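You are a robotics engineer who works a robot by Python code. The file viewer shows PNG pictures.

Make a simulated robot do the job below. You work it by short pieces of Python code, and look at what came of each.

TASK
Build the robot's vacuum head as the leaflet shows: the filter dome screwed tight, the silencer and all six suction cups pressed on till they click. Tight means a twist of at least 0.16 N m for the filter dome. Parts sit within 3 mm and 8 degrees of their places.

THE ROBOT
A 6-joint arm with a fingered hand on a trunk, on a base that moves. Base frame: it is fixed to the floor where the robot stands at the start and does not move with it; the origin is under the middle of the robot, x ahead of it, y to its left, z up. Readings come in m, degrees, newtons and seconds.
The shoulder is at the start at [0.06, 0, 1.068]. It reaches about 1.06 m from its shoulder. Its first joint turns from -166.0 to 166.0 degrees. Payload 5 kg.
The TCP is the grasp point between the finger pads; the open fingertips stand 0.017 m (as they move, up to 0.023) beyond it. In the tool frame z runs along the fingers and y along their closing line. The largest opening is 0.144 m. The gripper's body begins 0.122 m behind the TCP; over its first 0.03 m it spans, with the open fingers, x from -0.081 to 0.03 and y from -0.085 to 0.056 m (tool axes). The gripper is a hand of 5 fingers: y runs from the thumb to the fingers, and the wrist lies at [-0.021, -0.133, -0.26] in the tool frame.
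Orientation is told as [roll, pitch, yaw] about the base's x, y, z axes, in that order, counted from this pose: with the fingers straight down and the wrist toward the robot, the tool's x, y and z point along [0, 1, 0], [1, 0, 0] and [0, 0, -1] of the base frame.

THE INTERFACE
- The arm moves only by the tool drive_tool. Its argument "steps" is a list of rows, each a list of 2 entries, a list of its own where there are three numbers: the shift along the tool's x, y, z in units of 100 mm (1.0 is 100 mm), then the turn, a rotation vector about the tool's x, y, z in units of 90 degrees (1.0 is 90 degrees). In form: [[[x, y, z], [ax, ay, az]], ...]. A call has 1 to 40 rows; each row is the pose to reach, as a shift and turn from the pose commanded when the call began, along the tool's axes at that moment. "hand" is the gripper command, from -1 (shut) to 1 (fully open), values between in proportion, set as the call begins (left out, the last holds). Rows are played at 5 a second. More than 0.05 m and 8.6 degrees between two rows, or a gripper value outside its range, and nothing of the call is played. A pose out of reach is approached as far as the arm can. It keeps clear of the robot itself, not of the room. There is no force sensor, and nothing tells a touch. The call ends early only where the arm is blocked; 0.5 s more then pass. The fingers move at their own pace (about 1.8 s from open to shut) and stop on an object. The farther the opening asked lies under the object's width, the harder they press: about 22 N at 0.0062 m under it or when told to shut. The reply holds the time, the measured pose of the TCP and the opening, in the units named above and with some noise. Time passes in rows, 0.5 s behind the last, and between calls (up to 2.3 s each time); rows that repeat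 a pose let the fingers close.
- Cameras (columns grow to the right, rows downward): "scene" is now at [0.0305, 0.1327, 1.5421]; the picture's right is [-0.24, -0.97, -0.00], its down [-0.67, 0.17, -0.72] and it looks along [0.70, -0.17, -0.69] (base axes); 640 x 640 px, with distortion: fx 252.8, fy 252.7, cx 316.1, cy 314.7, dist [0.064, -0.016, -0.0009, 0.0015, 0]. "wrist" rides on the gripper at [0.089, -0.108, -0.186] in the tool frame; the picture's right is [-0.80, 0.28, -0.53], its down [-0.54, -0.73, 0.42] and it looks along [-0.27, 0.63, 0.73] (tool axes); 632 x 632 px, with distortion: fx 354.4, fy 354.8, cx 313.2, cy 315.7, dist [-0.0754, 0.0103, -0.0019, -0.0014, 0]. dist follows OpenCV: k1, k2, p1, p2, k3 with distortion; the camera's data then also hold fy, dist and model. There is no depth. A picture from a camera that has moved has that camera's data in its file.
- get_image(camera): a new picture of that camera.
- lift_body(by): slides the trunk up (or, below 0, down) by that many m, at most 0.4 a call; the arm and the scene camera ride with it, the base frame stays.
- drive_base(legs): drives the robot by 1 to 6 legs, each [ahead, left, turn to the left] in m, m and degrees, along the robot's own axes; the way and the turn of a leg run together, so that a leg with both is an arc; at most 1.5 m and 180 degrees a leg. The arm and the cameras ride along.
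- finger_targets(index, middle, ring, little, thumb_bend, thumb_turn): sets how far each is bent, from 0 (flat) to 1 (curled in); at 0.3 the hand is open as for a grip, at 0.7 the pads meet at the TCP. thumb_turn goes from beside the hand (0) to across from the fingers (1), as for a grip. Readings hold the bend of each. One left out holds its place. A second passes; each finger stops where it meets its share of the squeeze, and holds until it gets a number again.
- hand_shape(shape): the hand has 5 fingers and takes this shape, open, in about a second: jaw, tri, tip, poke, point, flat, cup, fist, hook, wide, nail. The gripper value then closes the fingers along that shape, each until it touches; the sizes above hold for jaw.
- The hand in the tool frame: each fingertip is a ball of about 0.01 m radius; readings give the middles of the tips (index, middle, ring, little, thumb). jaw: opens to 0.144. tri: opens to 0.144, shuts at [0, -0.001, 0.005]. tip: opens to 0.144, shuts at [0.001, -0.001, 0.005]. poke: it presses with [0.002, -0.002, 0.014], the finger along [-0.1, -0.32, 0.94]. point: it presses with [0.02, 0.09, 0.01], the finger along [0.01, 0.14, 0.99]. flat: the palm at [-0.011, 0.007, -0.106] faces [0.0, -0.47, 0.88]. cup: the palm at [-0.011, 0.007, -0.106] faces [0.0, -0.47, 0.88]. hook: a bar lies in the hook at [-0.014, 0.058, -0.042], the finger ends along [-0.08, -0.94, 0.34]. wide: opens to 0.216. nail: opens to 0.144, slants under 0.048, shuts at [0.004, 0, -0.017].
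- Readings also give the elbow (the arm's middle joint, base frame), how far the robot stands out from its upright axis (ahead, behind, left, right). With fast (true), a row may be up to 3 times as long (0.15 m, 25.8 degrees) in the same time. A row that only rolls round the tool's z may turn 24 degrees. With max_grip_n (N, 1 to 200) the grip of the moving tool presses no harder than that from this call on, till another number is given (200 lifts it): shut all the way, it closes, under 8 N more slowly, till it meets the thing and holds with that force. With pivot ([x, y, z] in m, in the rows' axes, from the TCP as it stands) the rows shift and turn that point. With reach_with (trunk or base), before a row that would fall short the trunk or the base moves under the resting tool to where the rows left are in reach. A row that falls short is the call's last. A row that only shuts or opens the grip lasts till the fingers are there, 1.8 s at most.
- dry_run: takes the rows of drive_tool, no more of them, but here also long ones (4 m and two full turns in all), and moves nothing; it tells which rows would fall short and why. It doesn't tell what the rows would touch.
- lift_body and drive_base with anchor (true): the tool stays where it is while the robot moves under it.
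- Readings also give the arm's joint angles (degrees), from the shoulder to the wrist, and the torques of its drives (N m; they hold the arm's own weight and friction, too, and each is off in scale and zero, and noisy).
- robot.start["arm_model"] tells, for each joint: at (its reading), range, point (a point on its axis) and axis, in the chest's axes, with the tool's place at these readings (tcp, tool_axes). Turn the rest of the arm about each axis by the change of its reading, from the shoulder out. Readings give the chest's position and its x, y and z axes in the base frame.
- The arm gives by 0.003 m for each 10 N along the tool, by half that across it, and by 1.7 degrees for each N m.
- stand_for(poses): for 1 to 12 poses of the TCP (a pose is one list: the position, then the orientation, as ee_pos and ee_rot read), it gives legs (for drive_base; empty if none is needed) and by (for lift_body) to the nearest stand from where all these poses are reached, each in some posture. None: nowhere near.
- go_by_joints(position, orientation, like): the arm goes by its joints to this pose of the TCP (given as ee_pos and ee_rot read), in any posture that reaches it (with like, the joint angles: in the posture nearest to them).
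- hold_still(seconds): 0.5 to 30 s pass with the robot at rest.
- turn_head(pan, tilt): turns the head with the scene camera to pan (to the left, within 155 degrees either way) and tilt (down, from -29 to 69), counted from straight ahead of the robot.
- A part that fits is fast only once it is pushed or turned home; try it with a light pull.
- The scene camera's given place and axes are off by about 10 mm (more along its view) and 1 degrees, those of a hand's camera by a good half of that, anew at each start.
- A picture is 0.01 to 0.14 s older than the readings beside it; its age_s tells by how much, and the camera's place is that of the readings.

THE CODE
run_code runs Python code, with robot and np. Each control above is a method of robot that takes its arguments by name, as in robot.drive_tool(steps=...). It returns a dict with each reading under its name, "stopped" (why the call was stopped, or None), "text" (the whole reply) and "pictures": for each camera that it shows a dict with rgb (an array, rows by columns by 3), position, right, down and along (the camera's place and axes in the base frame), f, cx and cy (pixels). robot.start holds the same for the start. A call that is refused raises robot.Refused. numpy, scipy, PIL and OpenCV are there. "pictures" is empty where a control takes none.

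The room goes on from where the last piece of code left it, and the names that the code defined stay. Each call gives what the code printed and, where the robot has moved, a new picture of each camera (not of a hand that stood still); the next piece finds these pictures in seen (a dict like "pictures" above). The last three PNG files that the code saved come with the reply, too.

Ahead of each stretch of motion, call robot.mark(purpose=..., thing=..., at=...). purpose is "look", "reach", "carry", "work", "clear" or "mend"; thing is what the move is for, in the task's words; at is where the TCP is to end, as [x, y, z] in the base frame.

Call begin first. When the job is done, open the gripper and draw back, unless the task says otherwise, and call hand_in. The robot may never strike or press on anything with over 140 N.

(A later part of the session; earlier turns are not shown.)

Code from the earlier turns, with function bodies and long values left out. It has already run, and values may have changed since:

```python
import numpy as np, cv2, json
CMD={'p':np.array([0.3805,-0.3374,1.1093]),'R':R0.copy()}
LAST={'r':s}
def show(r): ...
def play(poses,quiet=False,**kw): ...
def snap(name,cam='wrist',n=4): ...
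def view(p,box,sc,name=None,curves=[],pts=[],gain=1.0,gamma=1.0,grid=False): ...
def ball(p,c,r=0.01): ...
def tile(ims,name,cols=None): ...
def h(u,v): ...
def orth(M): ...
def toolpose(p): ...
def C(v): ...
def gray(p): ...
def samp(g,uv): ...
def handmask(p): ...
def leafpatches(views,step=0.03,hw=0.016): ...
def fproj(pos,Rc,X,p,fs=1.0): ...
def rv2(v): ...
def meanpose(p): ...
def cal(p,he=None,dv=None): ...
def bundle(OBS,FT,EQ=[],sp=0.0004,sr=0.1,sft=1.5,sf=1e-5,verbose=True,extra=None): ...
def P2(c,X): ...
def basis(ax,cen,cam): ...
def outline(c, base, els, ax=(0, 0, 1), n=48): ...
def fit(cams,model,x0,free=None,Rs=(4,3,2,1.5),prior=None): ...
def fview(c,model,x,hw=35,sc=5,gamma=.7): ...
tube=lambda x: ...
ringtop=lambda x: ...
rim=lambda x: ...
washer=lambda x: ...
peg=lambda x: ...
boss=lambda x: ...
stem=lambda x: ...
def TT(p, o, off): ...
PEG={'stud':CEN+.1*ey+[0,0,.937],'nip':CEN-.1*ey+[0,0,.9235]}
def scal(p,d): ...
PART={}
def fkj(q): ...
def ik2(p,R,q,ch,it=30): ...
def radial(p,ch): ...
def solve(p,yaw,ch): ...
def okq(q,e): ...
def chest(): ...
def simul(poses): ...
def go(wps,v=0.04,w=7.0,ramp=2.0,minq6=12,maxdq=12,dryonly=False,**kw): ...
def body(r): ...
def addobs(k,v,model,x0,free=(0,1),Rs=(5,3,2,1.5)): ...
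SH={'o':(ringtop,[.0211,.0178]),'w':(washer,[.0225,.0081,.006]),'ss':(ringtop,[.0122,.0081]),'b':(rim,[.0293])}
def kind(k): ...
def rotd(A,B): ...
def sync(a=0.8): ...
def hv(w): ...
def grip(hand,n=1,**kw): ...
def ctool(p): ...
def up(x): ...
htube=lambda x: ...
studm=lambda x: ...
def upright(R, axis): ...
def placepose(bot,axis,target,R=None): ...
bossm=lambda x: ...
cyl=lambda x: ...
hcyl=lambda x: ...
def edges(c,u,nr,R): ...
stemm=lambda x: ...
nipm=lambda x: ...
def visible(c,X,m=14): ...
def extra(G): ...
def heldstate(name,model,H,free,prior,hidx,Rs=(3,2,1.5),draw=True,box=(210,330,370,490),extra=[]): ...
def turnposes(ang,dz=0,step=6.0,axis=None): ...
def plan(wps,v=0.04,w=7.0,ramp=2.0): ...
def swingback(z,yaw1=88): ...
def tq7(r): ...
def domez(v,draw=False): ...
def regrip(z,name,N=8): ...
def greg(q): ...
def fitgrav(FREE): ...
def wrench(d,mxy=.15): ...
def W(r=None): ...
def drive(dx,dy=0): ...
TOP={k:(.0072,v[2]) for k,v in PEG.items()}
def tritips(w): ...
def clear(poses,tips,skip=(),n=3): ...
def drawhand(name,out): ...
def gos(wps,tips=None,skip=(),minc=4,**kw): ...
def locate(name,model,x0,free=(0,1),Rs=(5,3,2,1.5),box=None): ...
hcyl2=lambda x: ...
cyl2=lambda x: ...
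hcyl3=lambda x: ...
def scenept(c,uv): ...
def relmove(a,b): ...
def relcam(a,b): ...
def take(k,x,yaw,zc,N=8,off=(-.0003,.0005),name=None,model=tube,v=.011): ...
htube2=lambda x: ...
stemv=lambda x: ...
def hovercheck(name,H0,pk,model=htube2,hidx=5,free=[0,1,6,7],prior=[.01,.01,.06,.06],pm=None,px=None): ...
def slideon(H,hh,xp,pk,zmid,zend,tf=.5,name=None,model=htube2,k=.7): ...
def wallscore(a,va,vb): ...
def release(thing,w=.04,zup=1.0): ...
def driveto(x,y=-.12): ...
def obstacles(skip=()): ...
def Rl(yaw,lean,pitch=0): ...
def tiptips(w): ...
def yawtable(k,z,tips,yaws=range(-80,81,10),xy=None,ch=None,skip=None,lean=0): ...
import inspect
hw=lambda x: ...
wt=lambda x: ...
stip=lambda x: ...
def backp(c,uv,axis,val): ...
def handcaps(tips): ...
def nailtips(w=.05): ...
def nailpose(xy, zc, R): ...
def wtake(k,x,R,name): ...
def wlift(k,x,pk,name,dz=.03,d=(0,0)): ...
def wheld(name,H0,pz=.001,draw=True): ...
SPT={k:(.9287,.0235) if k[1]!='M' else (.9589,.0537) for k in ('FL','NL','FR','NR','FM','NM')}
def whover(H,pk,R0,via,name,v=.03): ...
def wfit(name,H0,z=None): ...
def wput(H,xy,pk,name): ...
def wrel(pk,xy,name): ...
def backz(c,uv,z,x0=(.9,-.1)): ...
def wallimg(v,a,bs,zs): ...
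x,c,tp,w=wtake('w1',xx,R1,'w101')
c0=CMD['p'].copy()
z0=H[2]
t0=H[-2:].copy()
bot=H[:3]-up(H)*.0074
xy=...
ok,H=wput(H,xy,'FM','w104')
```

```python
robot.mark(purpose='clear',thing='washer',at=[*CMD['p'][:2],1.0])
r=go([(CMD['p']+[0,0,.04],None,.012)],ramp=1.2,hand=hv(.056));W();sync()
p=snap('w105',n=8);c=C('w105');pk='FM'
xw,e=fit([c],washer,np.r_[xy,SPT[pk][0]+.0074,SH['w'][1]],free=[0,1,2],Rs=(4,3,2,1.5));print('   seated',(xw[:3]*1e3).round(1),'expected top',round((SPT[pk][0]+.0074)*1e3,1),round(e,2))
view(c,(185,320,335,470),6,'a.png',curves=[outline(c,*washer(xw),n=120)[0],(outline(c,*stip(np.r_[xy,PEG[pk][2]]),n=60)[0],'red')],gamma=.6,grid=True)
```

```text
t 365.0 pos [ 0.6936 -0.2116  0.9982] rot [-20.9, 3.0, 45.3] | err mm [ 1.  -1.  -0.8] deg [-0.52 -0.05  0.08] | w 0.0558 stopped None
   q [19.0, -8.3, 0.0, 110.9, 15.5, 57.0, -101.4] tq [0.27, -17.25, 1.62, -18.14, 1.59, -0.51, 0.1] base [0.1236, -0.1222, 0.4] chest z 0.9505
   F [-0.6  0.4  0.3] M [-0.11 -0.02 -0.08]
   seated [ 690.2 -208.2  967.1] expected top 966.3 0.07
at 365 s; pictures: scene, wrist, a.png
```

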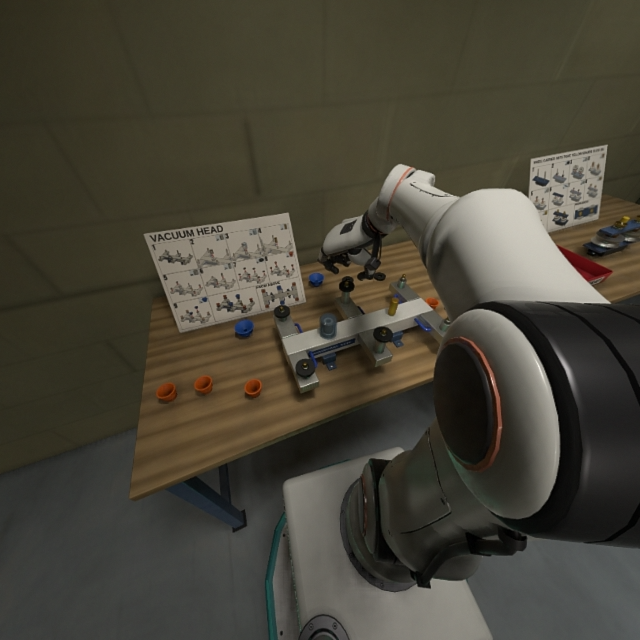

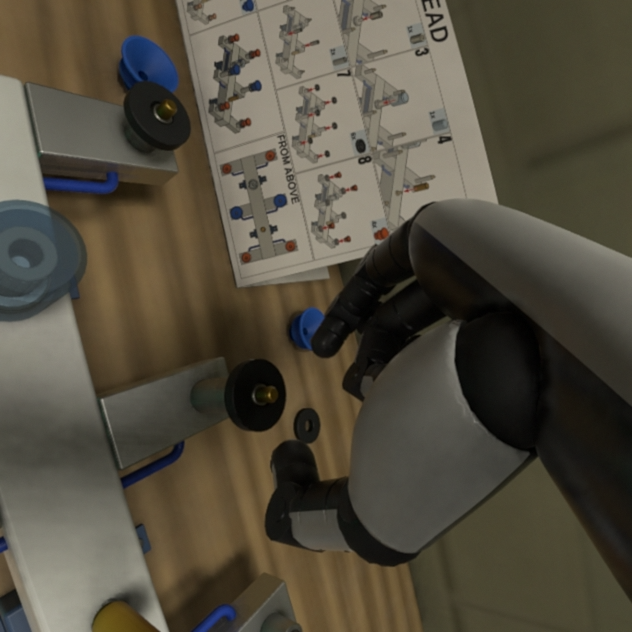

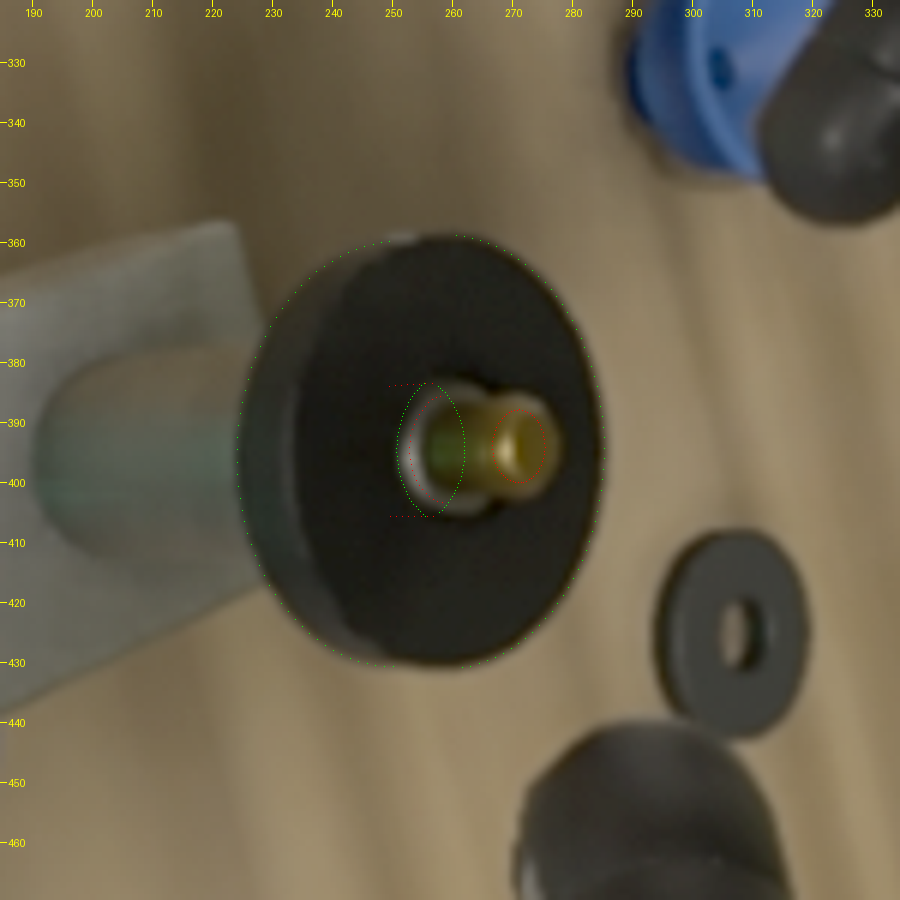

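```python
TOP['FM']=(.0229,.98)
src=inspect.getsource(wput).replace("if w[2]<-3.5 or","if LAST['r']['gripper_width']<.034 or w[2]<-3.5 or");exec(src)
p=PART['w2'];R2=Rl(0,0);hp=nailpose(p[:2],.876,R2);c0=CMD['p'].copy()
robot.mark(purpose='reach',thing='washer',at=list(nailpose(p[:2],.83,R2)))
r=gos([(c0+[.05,-.025,.012],Rl(32,14),.025),(hp+[-.015,.005,.09],R2,.035),(hp,R2,.018)],skip=['w2'],tips=nailtips(.056));sync()
x,c=locate('w106',washer,np.r_[p,SH['w'][1]])
```

```text
clear [('FM', 26, 0), ('nip', 82, 9), ('b2', 88, 0)]
t 368.5 pos [ 0.8857 -0.2919  0.8593] rot [0.0, 0.1, 0.0] | err mm [ 0.   0.8 -1. ] deg [0.  0.1 0. ] | w 0.0561 stopped None
   q [18.9, 29.6, 0.0, 82.6, 10.0, 39.5, -42.4] tq [0.54, -32.88, 1.24, -17.36, 0.96, -1.41, -0.07] base [0.1236, -0.1222, 0.4] chest z 0.9511
   found [ 884.4 -291.   828.1] moved [-0.8 -0.3  0. ] e 0.19 tool [ 0.9 -1.2 31.4]
at 369 s; pictures: scene, wrist, a.png
```

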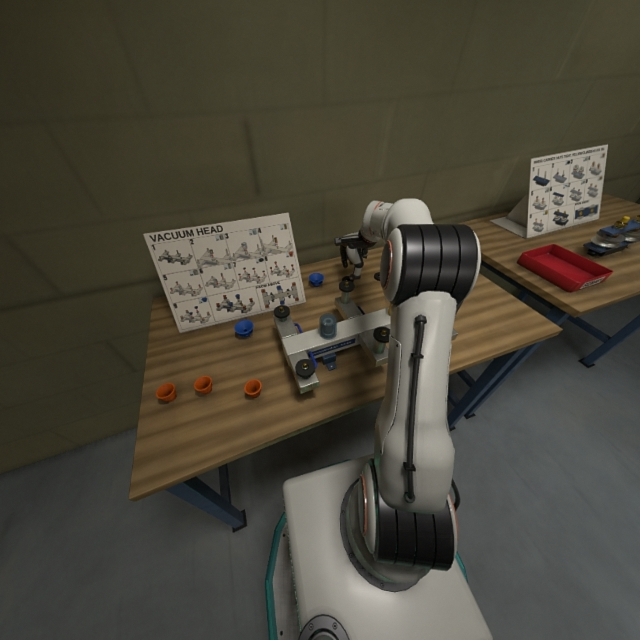

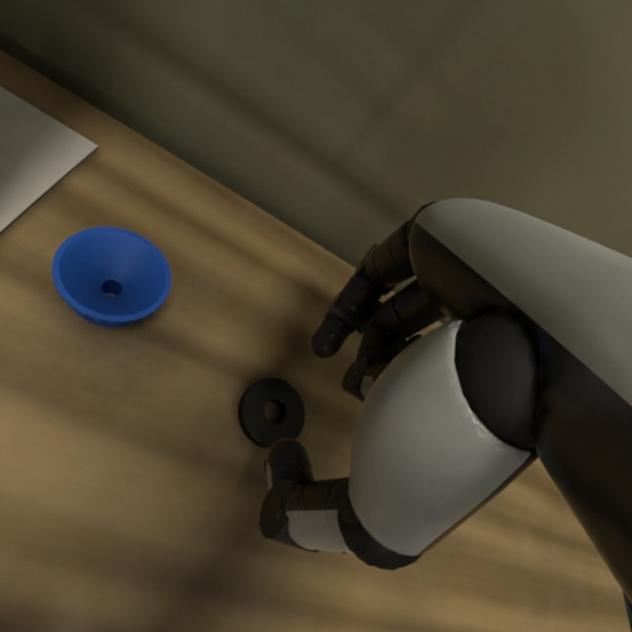

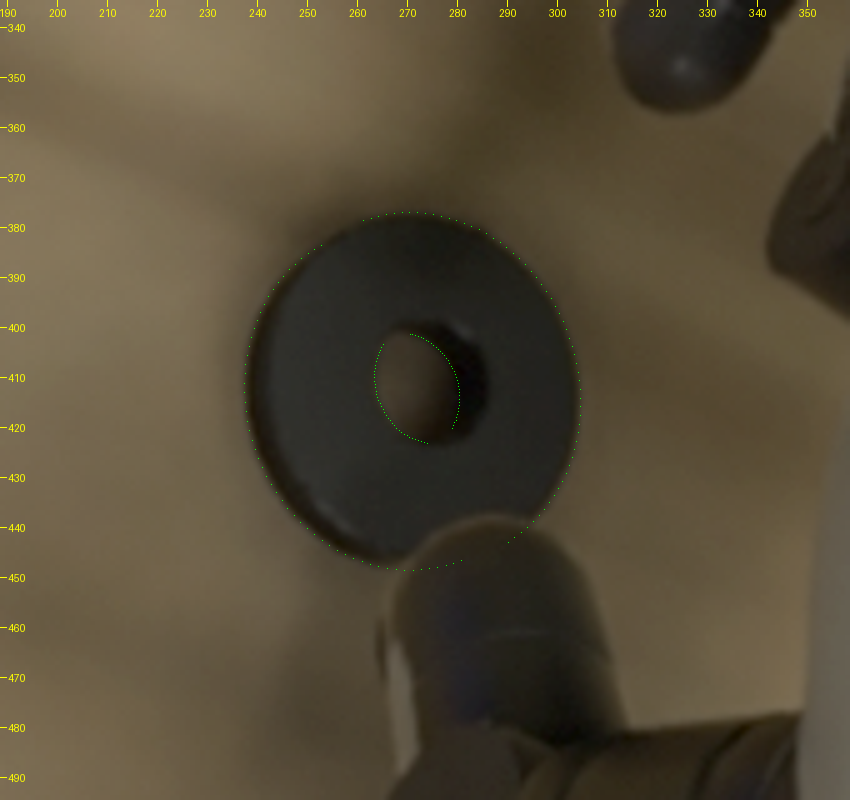

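```python
x,c,tp,w=wtake('w2',x,R2,'w107')
if tp[:,2].max()<.8335 and -9<w[2]<-1.5: H=wlift('w2',x,'FR','w108')
```

```text
clear [('w3', 53, 7), ('FM', 56, 15), ('b2', 84, 0)]
t 370.4 pos [ 0.8872 -0.2944  0.8154] rot [0.0, -0.3, 0.0] | err mm [ 2.4 -1.4  1.3] deg [ 0.  -0.3  0. ] | w 0.0496 stopped None
   q [19.1, 32.1, 0.0, 85.3, 15.4, 33.5, -45.0] tq [0.37, -28.47, 1.33, -14.39, 0.58, -0.54, -0.11] base [0.1236, -0.1222, 0.4] chest z 0.9511
   F [-1.5  0.7 -4.9] M [ 0.01 -0.02  0.09]
   found [ 885.5 -290.5  828.1] moved [1.1 0.6 0. ] e 0.17 tool [  3.6  -0.5 -12.5]
   tips z [831.2 832.2] washer from the tips [2. 0. 6.]
t 371.1 pos [ 0.8866 -0.2943  0.8138] rot [-0.1, 0.0, -0.2] | err mm [ 1.8 -1.3 -0.3] deg [-0.1  0.  -0.2] | w 0.0414 stopped None
   q [19.1, 32.2, 0.0, 85.4, 15.3, 33.5, -45.0] tq [0.31, -30.29, 0.97, -15.82, 0.56, -0.66, -0.06] base [0.1236, -0.1222, 0.4] chest z 0.951
   tips [[0.0022, 0.0306, -0.0166], [-0.0127, -0.0046, -0.0804], [0.0016, -0.0313, -0.0172]]
   F [-1.9  0.7 -2.1] M [-0.05  0.03  0.05]
   found [ 885.6 -290.   828.1] moved [0.1 0.5 0. ] e 0.19 tool [  4.4  -0.4 -14.7]
t 372.6 pos [ 0.8863 -0.2942  0.843 ] rot [0.0, 0.2, 0.0] | err mm [ 1.5 -1.2 -1.1] deg [0.  0.2 0. ] | w 0.0411 stopped None
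   q [19.1, 30.6, 0.0, 83.5, 11.8, 37.4, -43.3] tq [0.98, -33.2, 1.2, -18.28, 0.86, -1.18, -0.01] base [0.1236, -0.1222, 0.4] chest z 0.951
   F [-1.4 -0.1  1.8] M [ 0.01 -0.01  0.03]
   H0 [  4.4  -0.4 -14.2] [-0.   0.1] H [  4.6   0.  -14.2] [-0.2  0.7] 0.13 w 0.0411
at 373 s; pictures: scene, wrist, a.png
```

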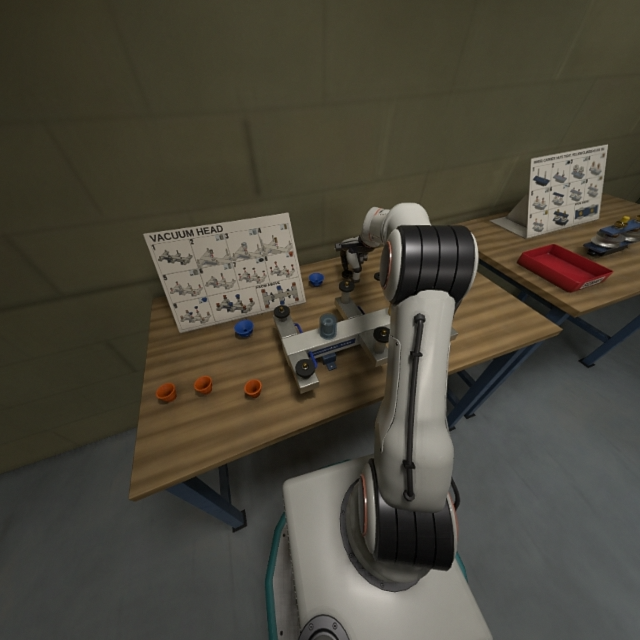

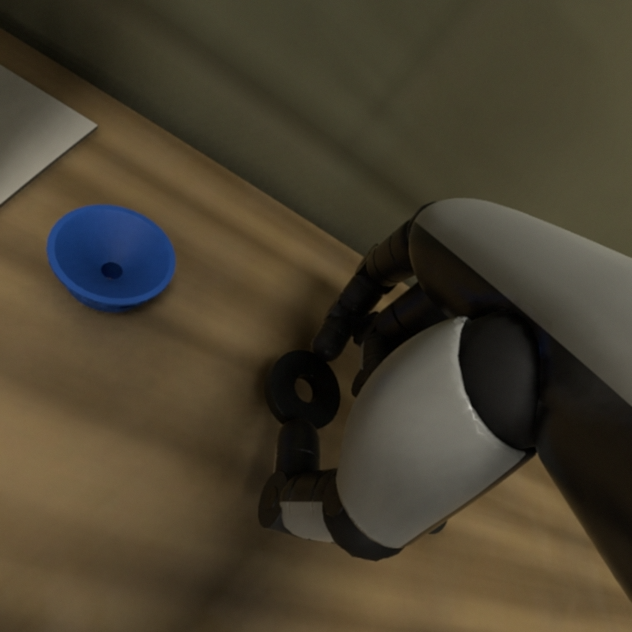

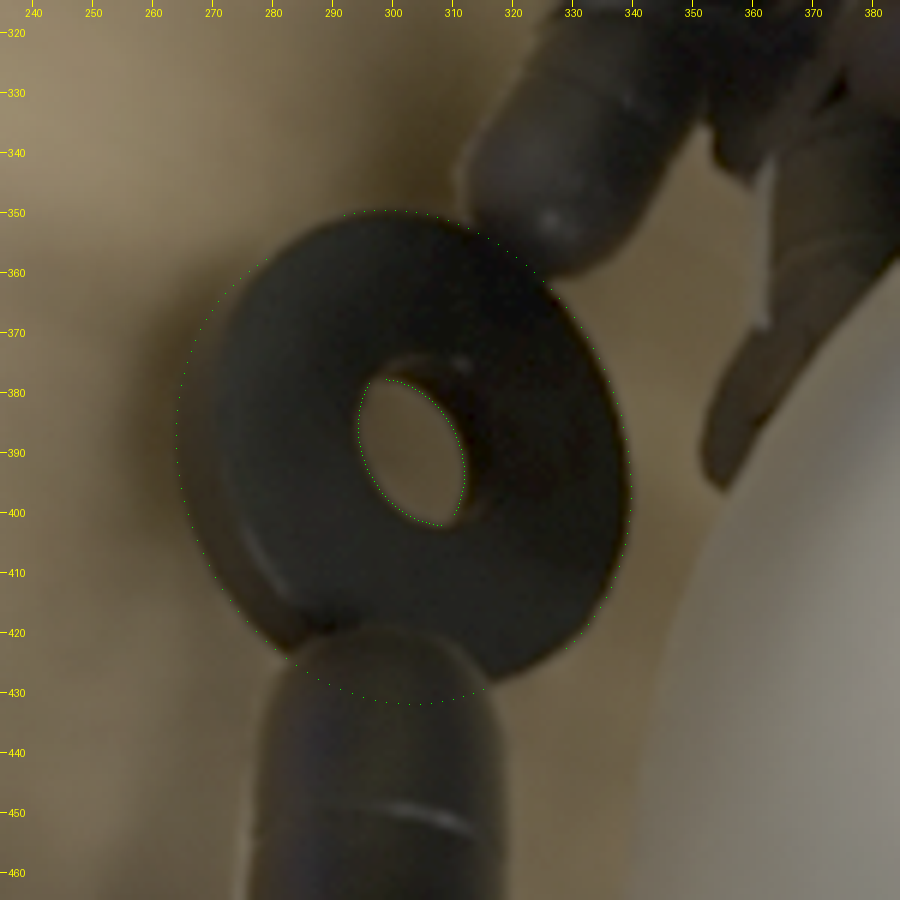

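```python
c0=CMD['p'].copy();z0=H[2];t0=H[-2:].copy()
H,xy=whover(H,'FR',Rl(-10,0),lambda pp,R:[(c0+[-.008,-.012,.07],None,.025),([.78,-.37,1.0],Rl(-7,0),.04)],'w109',v=.03)
H=wfit('w109',np.r_[H[:6],t0],z=z0);print(H[:3],np.degrees(np.arctan(H[-2:])),np.degrees(np.arctan(t0)));H[-2:]=(H[-2:]+t0)/2
if np.linalg.norm(xy-PEG['FR'][:2])<.003 and LAST['r']['gripper_width']>.037: ok,H=wput(H,xy,'FR','w110')
```

```text
clear [('FM', 72, 15), ('w3', 78, 7), ('b2', 86, 0)]
t 376.1 pos [ 0.7089 -0.4114  0.9962] rot [-0.2, -0.7, -10.1] | err mm [-1.3 -0.1 -1.5] deg [-0.01 -0.04 -0.1 ] | w 0.0412 stopped None
   q [36.6, 5.9, 0.0, 95.6, 7.8, 53.5, -51.3] tq [0.13, -23.82, 1.89, -18.71, 1.22, -1.02, 0.06] base [0.1236, -0.1222, 0.4] chest z 0.9521
   H0 [  4.6   0.  -14.2] [-0.2  0.7] H [  3.8   1.2 -11.7] [ 0.8 -1.6] 0.23 w 0.0412
   spacer [-0.21 -0.25] 0.28 tip [ 0.23 -0.32] 0.3
[ 0.0047 -0.0003 -0.0142] [-1.2117 -0.3659] [-0.196   0.6539]
t 378.2 pos [ 0.7114 -0.4131  0.9351] rot [-0.7, -0.3, -10.0] | err mm [ 1.1 -1.4  0.4] deg [-0.02 -0.15  0.08] | w 0.0412 stopped None
   q [36.2, 7.9, 0.0, 101.8, 13.3, 44.4, -53.0] tq [0.76, -24.11, 1.79, -18.01, 1.15, -0.99, -0.07] base [0.1236, -0.1222, 0.4] chest z 0.9522
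   F [-0.5  0.2  0.3] M [ 0.02 -0.05  0.11]
   H [  4.7  -0.  -14.2] [-1.1  1. ] bottom [ 711.5 -407.3  941.3] off [ 0.6 -0.4]
t 379.2 pos [ 0.7106 -0.4111  0.9256] rot [-0.8, -0.4, -10.0] | err mm [0.8 0.4 2.3] deg [-0.14 -0.24  0.08] | w 0.0408 stopped None
   q [36.3, 8.3, 0.0, 102.9, 14.6, 42.8, -53.7] tq [1.01, -22.73, 1.07, -16.8, 1.02, -0.98, -0.07] base [0.1236, -0.1222, 0.4] chest z 0.9522
   F [-0.1 -0.3 -2.1] M [ 0.03 -0.07  0.06]
   H [  4.7   0.  -14.2] [-0.8  1.7] bottom [ 711.3 -406.1  931.2] off [0.4 0.8]
at 379 s; pictures: scene, wrist, a.png
```

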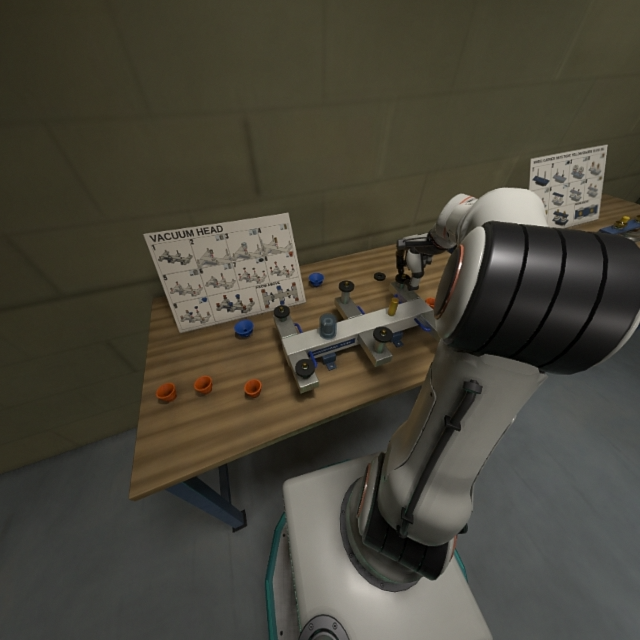

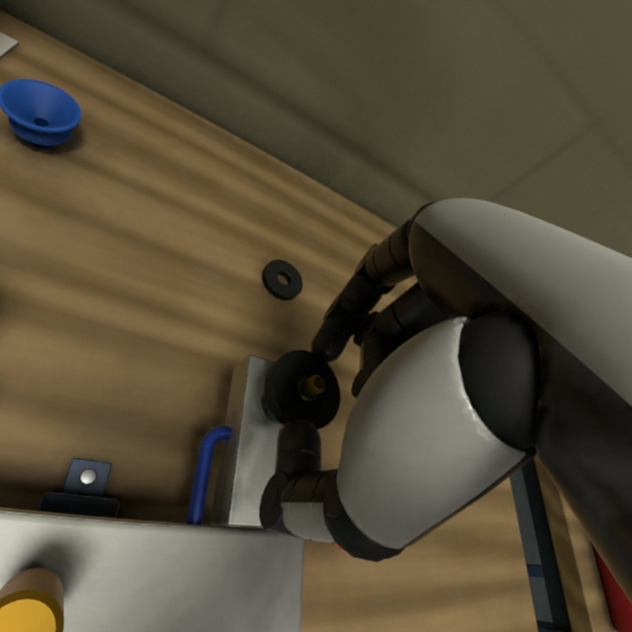

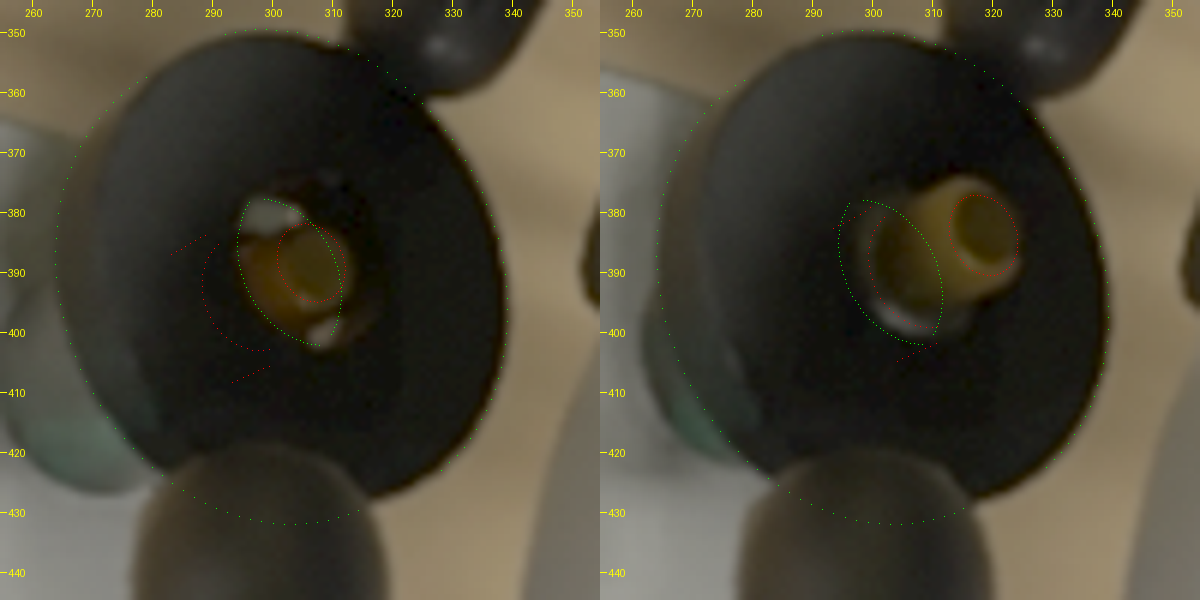

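```python
ok=wrel('FR',xy,'w111')
if ok:
    p=PART['w3'];R3=Rl(-25,0);hp=nailpose(p[:2],.876,R3);c0=CMD['p'].copy()
    robot.mark(purpose='reach',thing='washer',at=list(nailpose(p[:2],.83,R3)))
    r=gos([(c0+[0,0,.055],None,.02),(hp+[-.02,0,.11],R3,.035),(hp,R3,.02)],skip=['w3'],tips=nailtips(.056),minc=2);sync()
    x,c=locate('w112',washer,np.r_[p,SH['w'][1]])
```

```text
tips [[0.0008, 0.0378, -0.0096], [-0.0135, -0.0048, -0.0671], [0.0011, -0.0394, -0.011]]
   seated [ 712.1 -406.7  936. ] expected top 936.1 0.12
   clear [('FR', 4, 8), ('arm', 26, 8), ('beam', 36, 9)]
t 384.3 pos [ 0.8744 -0.4236  0.8601] rot [-0.1, 0.0, -24.9] | err mm [-0.5 -1.5 -0.2] deg [-0.09  0.04  0.1 ] | w 0.0553 stopped None
   q [25.5, 33.0, 0.0, 77.2, -9.3, 38.0, -10.6] tq [0.07, -34.35, 1.29, -18.69, 0.22, -1.77, 0.1] base [0.1236, -0.1222, 0.4] chest z 0.9509
   found [ 873.6 -420.5  828.1] moved [-1.7 -0.4  0. ] e 0.15 tool [ 2.5 -2.4 32.2]
at 384 s; pictures: scene, wrist, b.png, a.png
```

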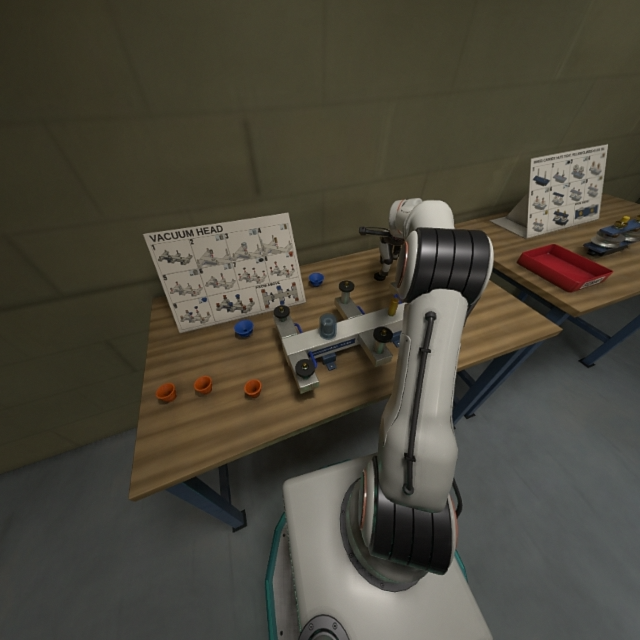

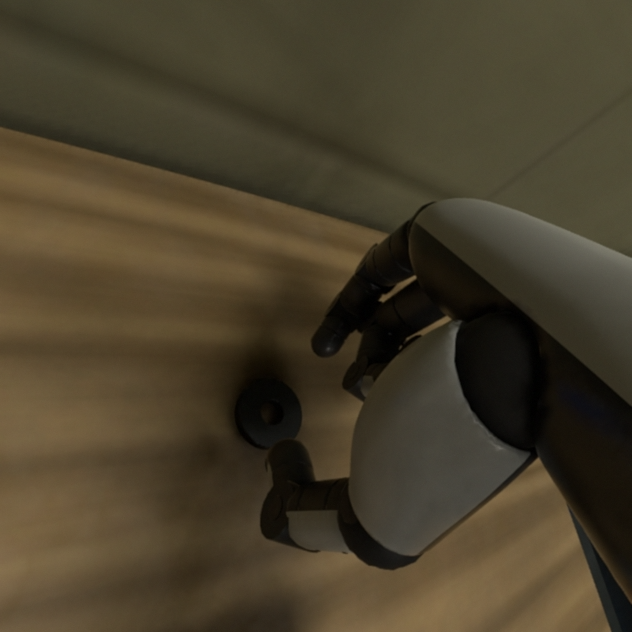

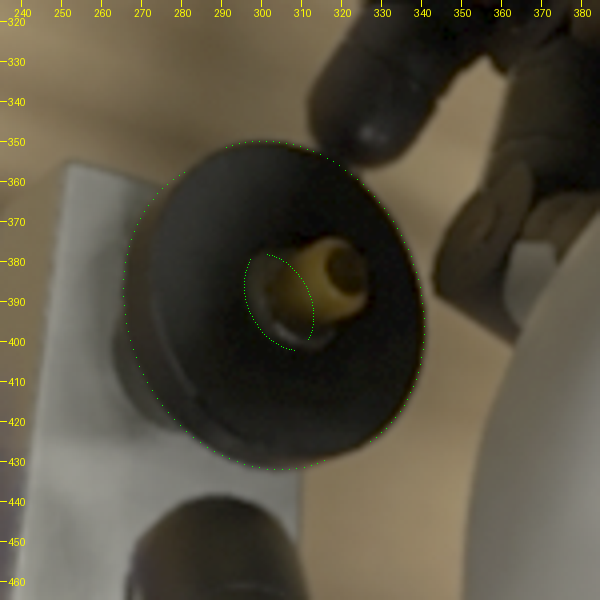

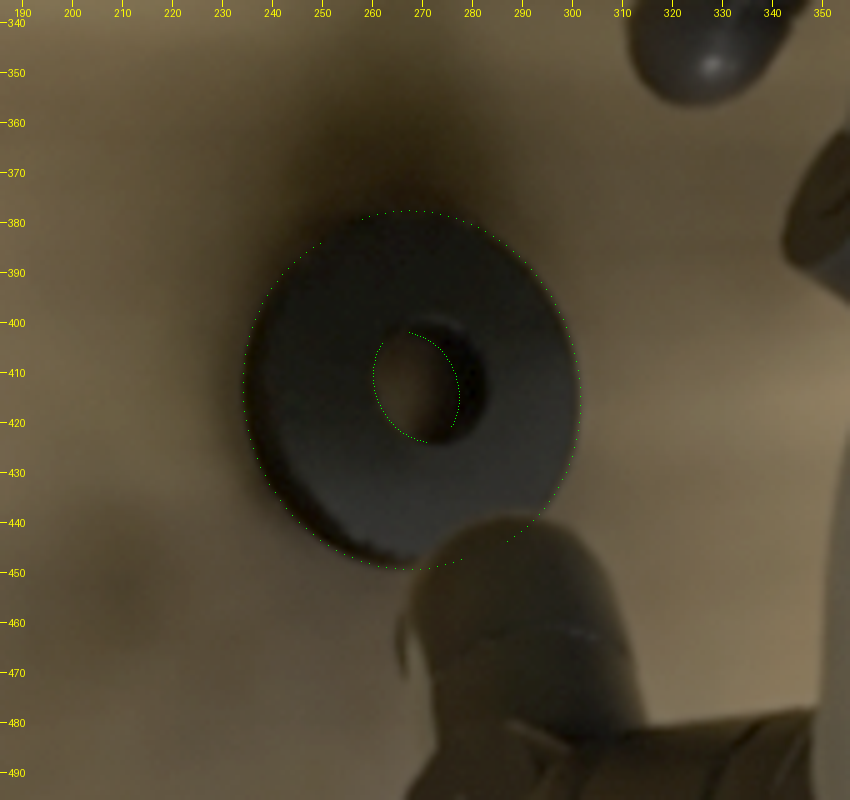

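```python
x,c,tp,w=wtake('w3',x,R3,'w113')
if tp[:,2].max()<.8335 and -9<w[2]<-1.5: H=wlift('w3',x,'NR','w114')
```

```text
clear [('FR', 39, 14), ('arm', 54, 10), ('FM', 120, 15)]
t 386.2 pos [ 0.8748 -0.422   0.816 ] rot [-0.1, -0.1, -24.9] | err mm [1.6 0.5 1.9] deg [-0.13 -0.05  0.1 ] | w 0.0496 stopped None
   q [25.4, 34.9, 0.0, 80.6, -7.5, 31.6, -8.9] tq [0.81, -32.31, 1.29, -17.52, 0.18, -1.57, -0.17] base [0.1236, -0.1222, 0.4] chest z 0.9509
   F [-0.7  0.1 -0.8] M [ 0.09 -0.    0.22]
   found [ 874.9 -420.2  828.1] moved [1.2 0.3 0. ] e 0.18 tool [  1.5  -0.2 -11.7]
   tips z [831.3 833. ] washer from the tips [-0.2  0.1  6.4]
at 386 s; pictures: scene, wrist, a.png
```

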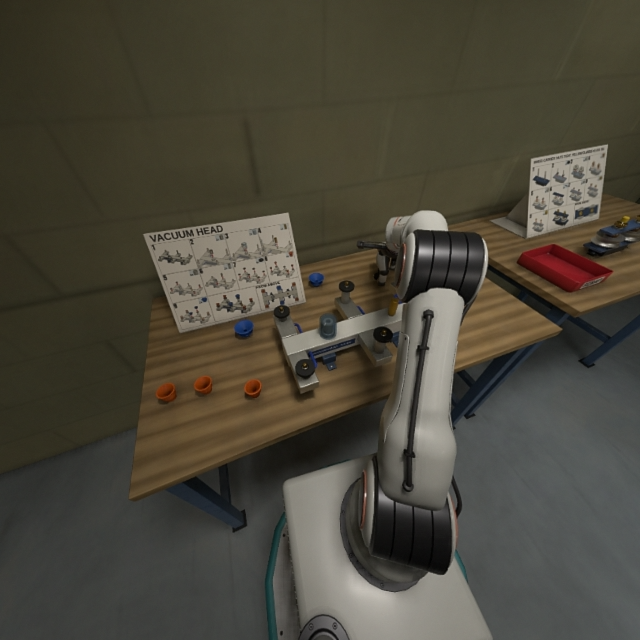

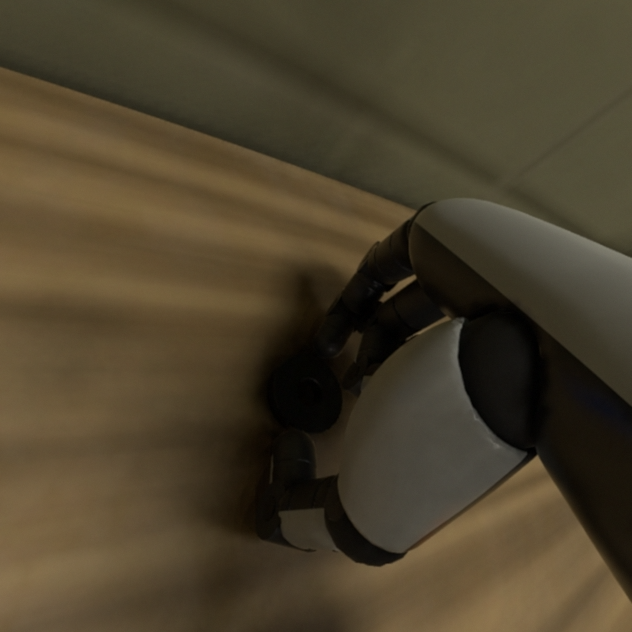

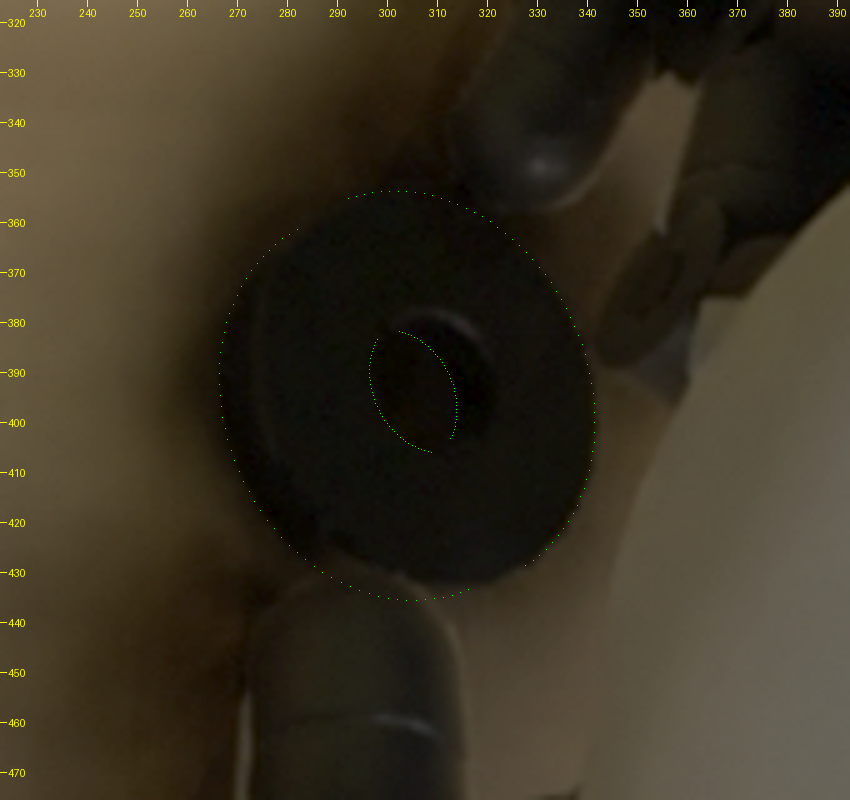

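```python
r=play([(CMD['p']+[0,0,-.002],CMD['R'].copy())]);w=W()
H=wlift('w3',x,'NR','w114')
```

```text
t 386.6 pos [ 0.8751 -0.4222  0.8156] rot [0.0, -0.1, -24.9] | err mm [1.9 0.3 3.5] deg [-0.04 -0.09  0.1 ] | w 0.0493 stopped None
   q [25.5, 35.0, 0.0, 80.7, -7.4, 31.4, -8.8] tq [0.86, -29.64, 1.23, -14.76, 0.1, -1.28, 0.0] base [0.1236, -0.1222, 0.4] chest z 0.9509
   F [-0.2 -0.1 -5.4] M [-0.02 -0.05 -0.07]
t 387.3 pos [ 0.8737 -0.4221  0.8147] rot [0.0, -0.1, -24.9] | err mm [0.5 0.4 2.6] deg [-0.04 -0.09  0.1 ] | w 0.0417 stopped None
   q [25.5, 35.0, 0.0, 80.9, -7.3, 31.1, -8.9] tq [0.89, -31.61, 1.64, -16.61, 0.02, -1.25, -0.03] base [0.1236, -0.1222, 0.4] chest z 0.9508
   tips [[0.0018, 0.0309, -0.016], [-0.0135, -0.0048, -0.0671], [0.0021, -0.032, -0.0181]]
   F [-1.6  0.4 -1.7] M [-0.02  0.04 -0.04]
   found [ 874.1 -420.6  828.1] moved [-0.8 -0.3  0. ] e 0.19 tool [  1.7   0.1 -13.6]
t 389.0 pos [ 0.8731 -0.4238  0.8409] rot [0.0, -0.1, -24.9] | err mm [-0.1 -1.3 -1.2] deg [-0.04 -0.09  0.1 ] | w 0.04 stopped None
   q [25.5, 33.6, 0.0, 79.0, -8.5, 35.2, -9.8] tq [0.24, -33.42, 1.66, -18.06, 0.25, -1.82, -0.04] base [0.1236, -0.1222, 0.4] chest z 0.9508
   F [0.1 0.5 0. ] M [-0.   -0.03  0.1 ]
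   H0 [  1.7   0.1 -13.1] [0.  0.1] H [  1.6   0.2 -13.1] [0.5 0.3] 0.13 w 0.04
at 389 s; pictures: scene, wrist, a.png
```

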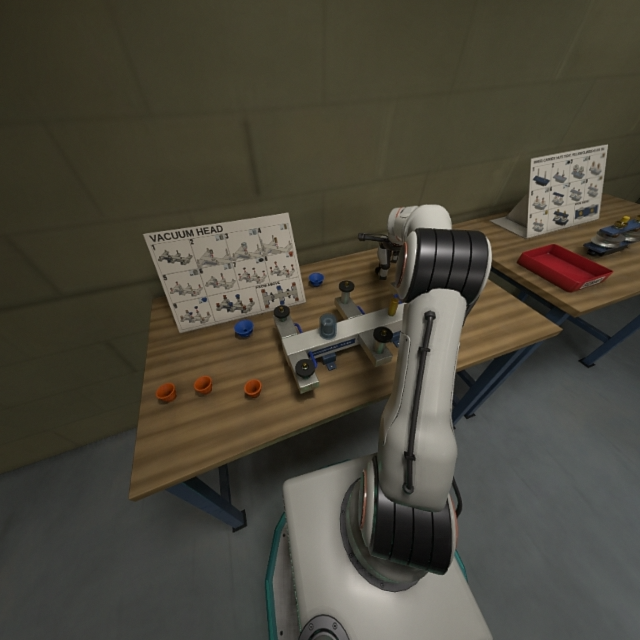

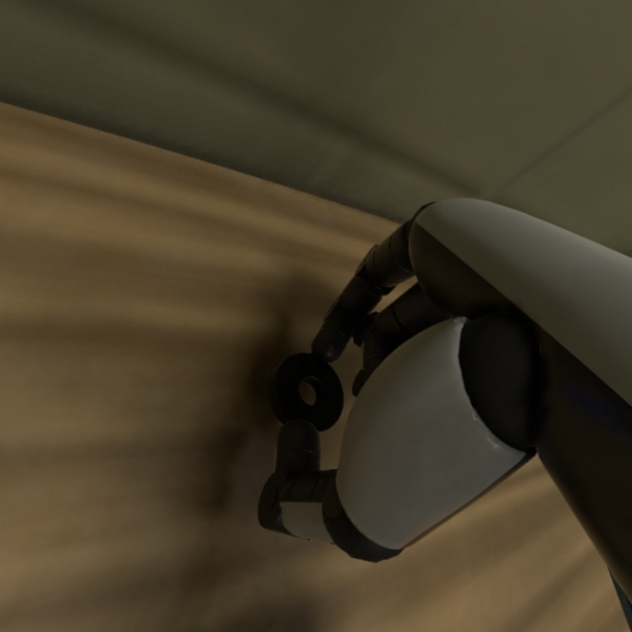

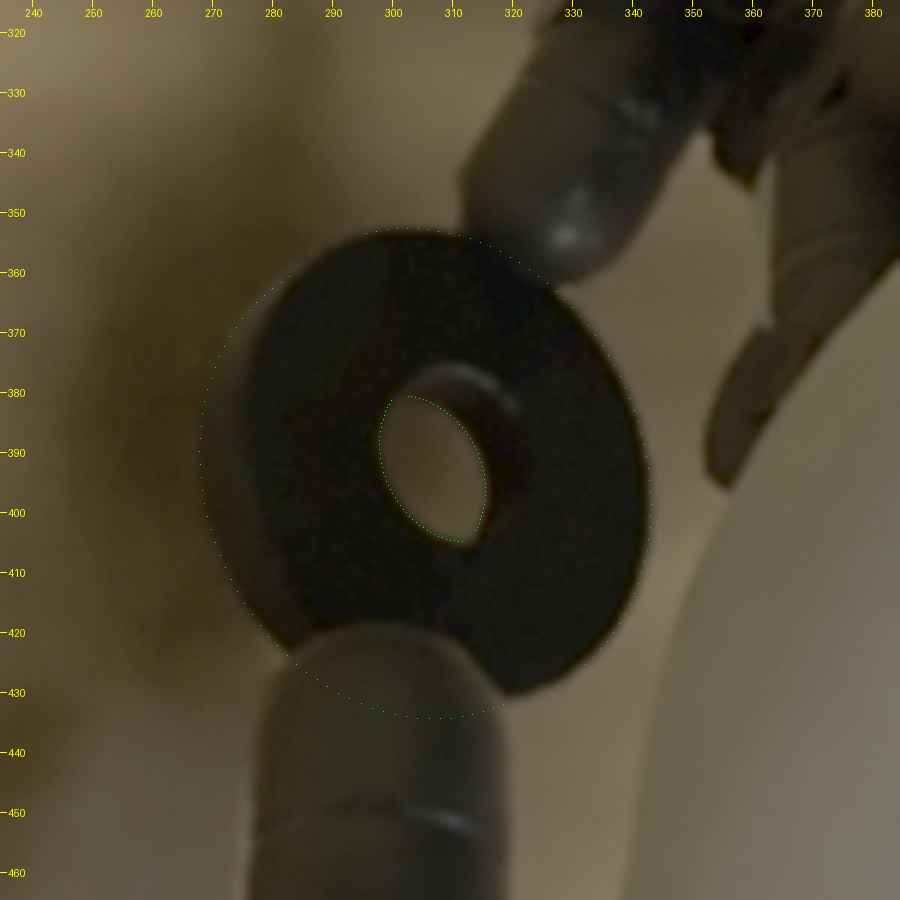

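```python
c0=CMD['p'].copy();z0=H[2];t0=H[-2:].copy()
for yw in (-25,-15,-5):
    q,e=solve(PEG['NR']+[0,0,.05],yw,chest());print(yw,q.round())
H,xy=whover(H,'NR',Rl(-15,0),lambda pp,R:[(c0+[-.005,0,.08],None,.028),([.79,-.425,1.005],Rl(-22,0),.04)],'w115',v=.04)
H=wfit('w115',np.r_[H[:6],t0],z=z0);print(H[:3],np.degrees(np.arctan(H[-2:])),np.degrees(np.arctan(t0)));H[-2:]=(H[-2:]+t0)/2
if np.linalg.norm(xy-PEG['NR'][:2])<.003 and LAST['r']['gripper_width']>.037: ok,H=wput(H,xy,'NR','w116')
```

```text
-25 [ 54. -18.   0. 119.   8.  56. -54.]
-15 [ 57. -16.   0. 117.  13.  62. -71.]
-5 [ 59. -12.   0. 114.  15.  70. -86.]
   clear [('FR', 48, 9), ('arm', 59, 10), ('nip', 95, 9)]
t 392.6 pos [ 0.5107 -0.4314  0.9991] rot [0.7, -0.1, -15.3] | err mm [-1.  -0.3  0.3] deg [ 0.27  0.14 -0.3 ] | w 0.0398 stopped None
   q [57.1, -14.5, 0.0, 116.2, 13.6, 62.6, -71.5] tq [-0.02, -13.01, 1.26, -18.14, 1.63, -0.29, -0.01] base [0.1236, -0.1222, 0.4] chest z 0.9517
   H0 [  1.6   0.2 -13.1] [0.5 0.3] H [  1.5   0.2 -13. ] [-0.2 -0.5] 0.18 w 0.0398
   spacer [-0.45 -0.05] 0.3 tip [-0.73  0.3 ] 0.27
[ 0.0015  0.0001 -0.0131] [ 0.2017 -0.5504] [0.4741 0.3028]
t 394.6 pos [ 0.5105 -0.4303  0.9364] rot [0.8, 0.1, -15.3] | err mm [-0.7  0.6  0.6] deg [ 0.44 -0.14 -0.06] | w 0.0398 stopped None
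   q [57.0, -12.7, 0.0, 123.4, 20.3, 53.4, -74.7] tq [0.62, -14.64, 1.49, -17.42, 1.6, -0.34, -0.1] base [0.1236, -0.1222, 0.4] chest z 0.9517
   F [-0.4  0.2  0.2] M [-0.07 -0.03  0.09]
   H [  1.4   0.1 -13.1] [-0.8  0.1] bottom [ 511.  -428.8  942.4] off [-0.7  0.8]
t 395.5 pos [ 0.5116 -0.4308  0.927 ] rot [0.7, 0.0, -15.2] | err mm [-0.2  0.7  3.7] deg [ 0.32 -0.21  0.04] | w 0.0389 stopped None
   q [56.9, -12.2, 0.0, 124.3, 21.6, 51.9, -75.4] tq [0.91, -12.79, 1.1, -16.62, 1.37, -0.26, -0.16] base [0.1236, -0.1222, 0.4] chest z 0.9517
   F [-0.2 -0.4 -2.2] M [ 0.05 -0.04  0.18]
   H [  0.3   0.1 -13.1] [-2.4  0. ] bottom [ 511.7 -430.6  933.1] off [-0.1 -1. ]
at 396 s; pictures: scene, wrist, a.png
```

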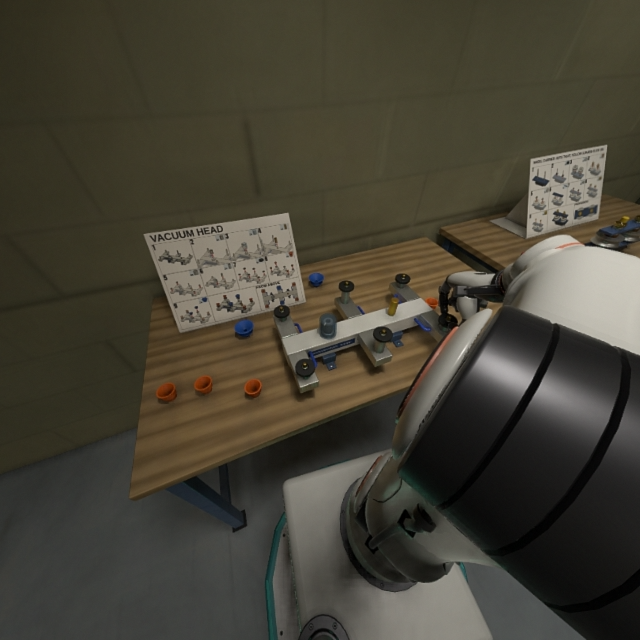

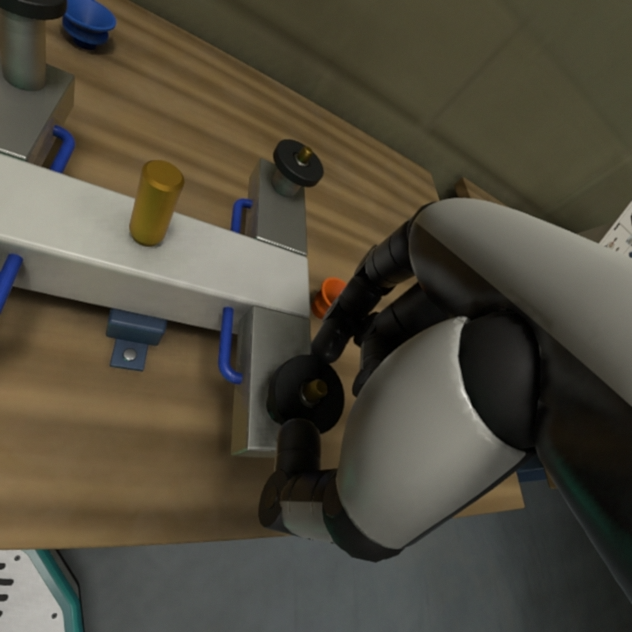

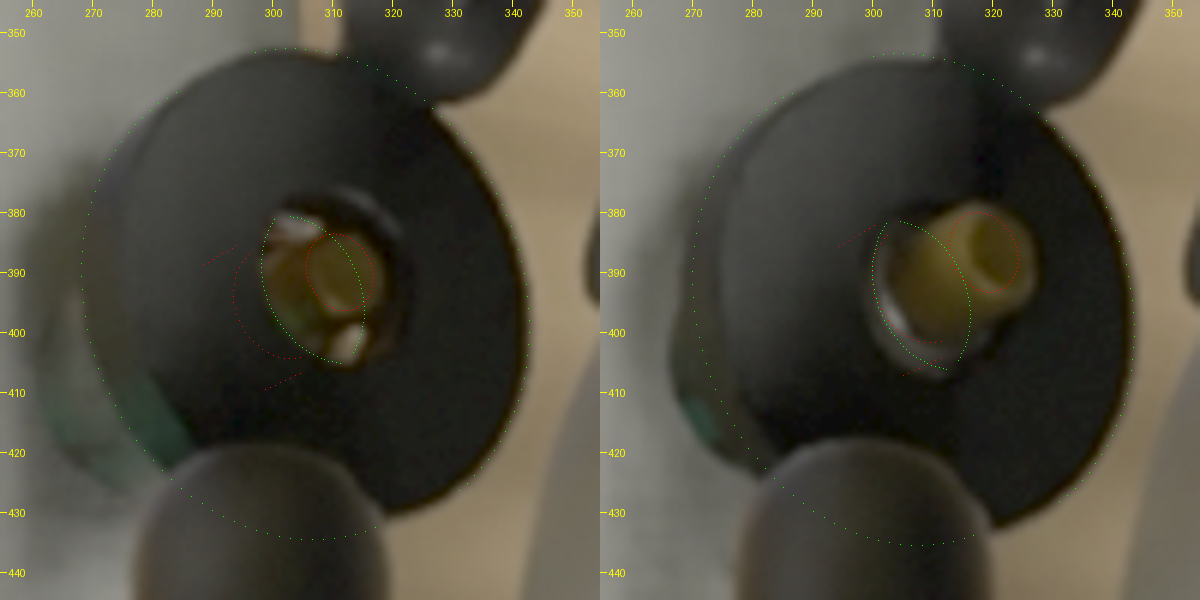

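```python
ok=wrel('NR',xy,'w117')
ims=[]
for v,k,hs in (('w88','o2',75),('w91','o2',50),('w93','o1',50),('w101','b2',100),('w110','b2',50),('w97','b1',50)):
    c_=C(v);m=P2(c_,PART[k]-[0,0,.017])[0];sc=int(500/(2*hs)+.5)
    ims.append(view(c_,(m[0]-hs,m[1]-hs,m[0]+hs,m[1]+hs),sc,gamma=.65,grid=True).crop((0,0,500,500)))
tile(ims,'a.png',3)
```

```text
tips [[0.0008, 0.038, -0.0081], [-0.0132, -0.0052, -0.0674], [-0.0007, -0.0386, -0.0115]]
   seated [ 512.6 -430.6  937. ] expected top 936.1 0.11
at 397 s; pictures: scene, wrist, b.png, a.png
```

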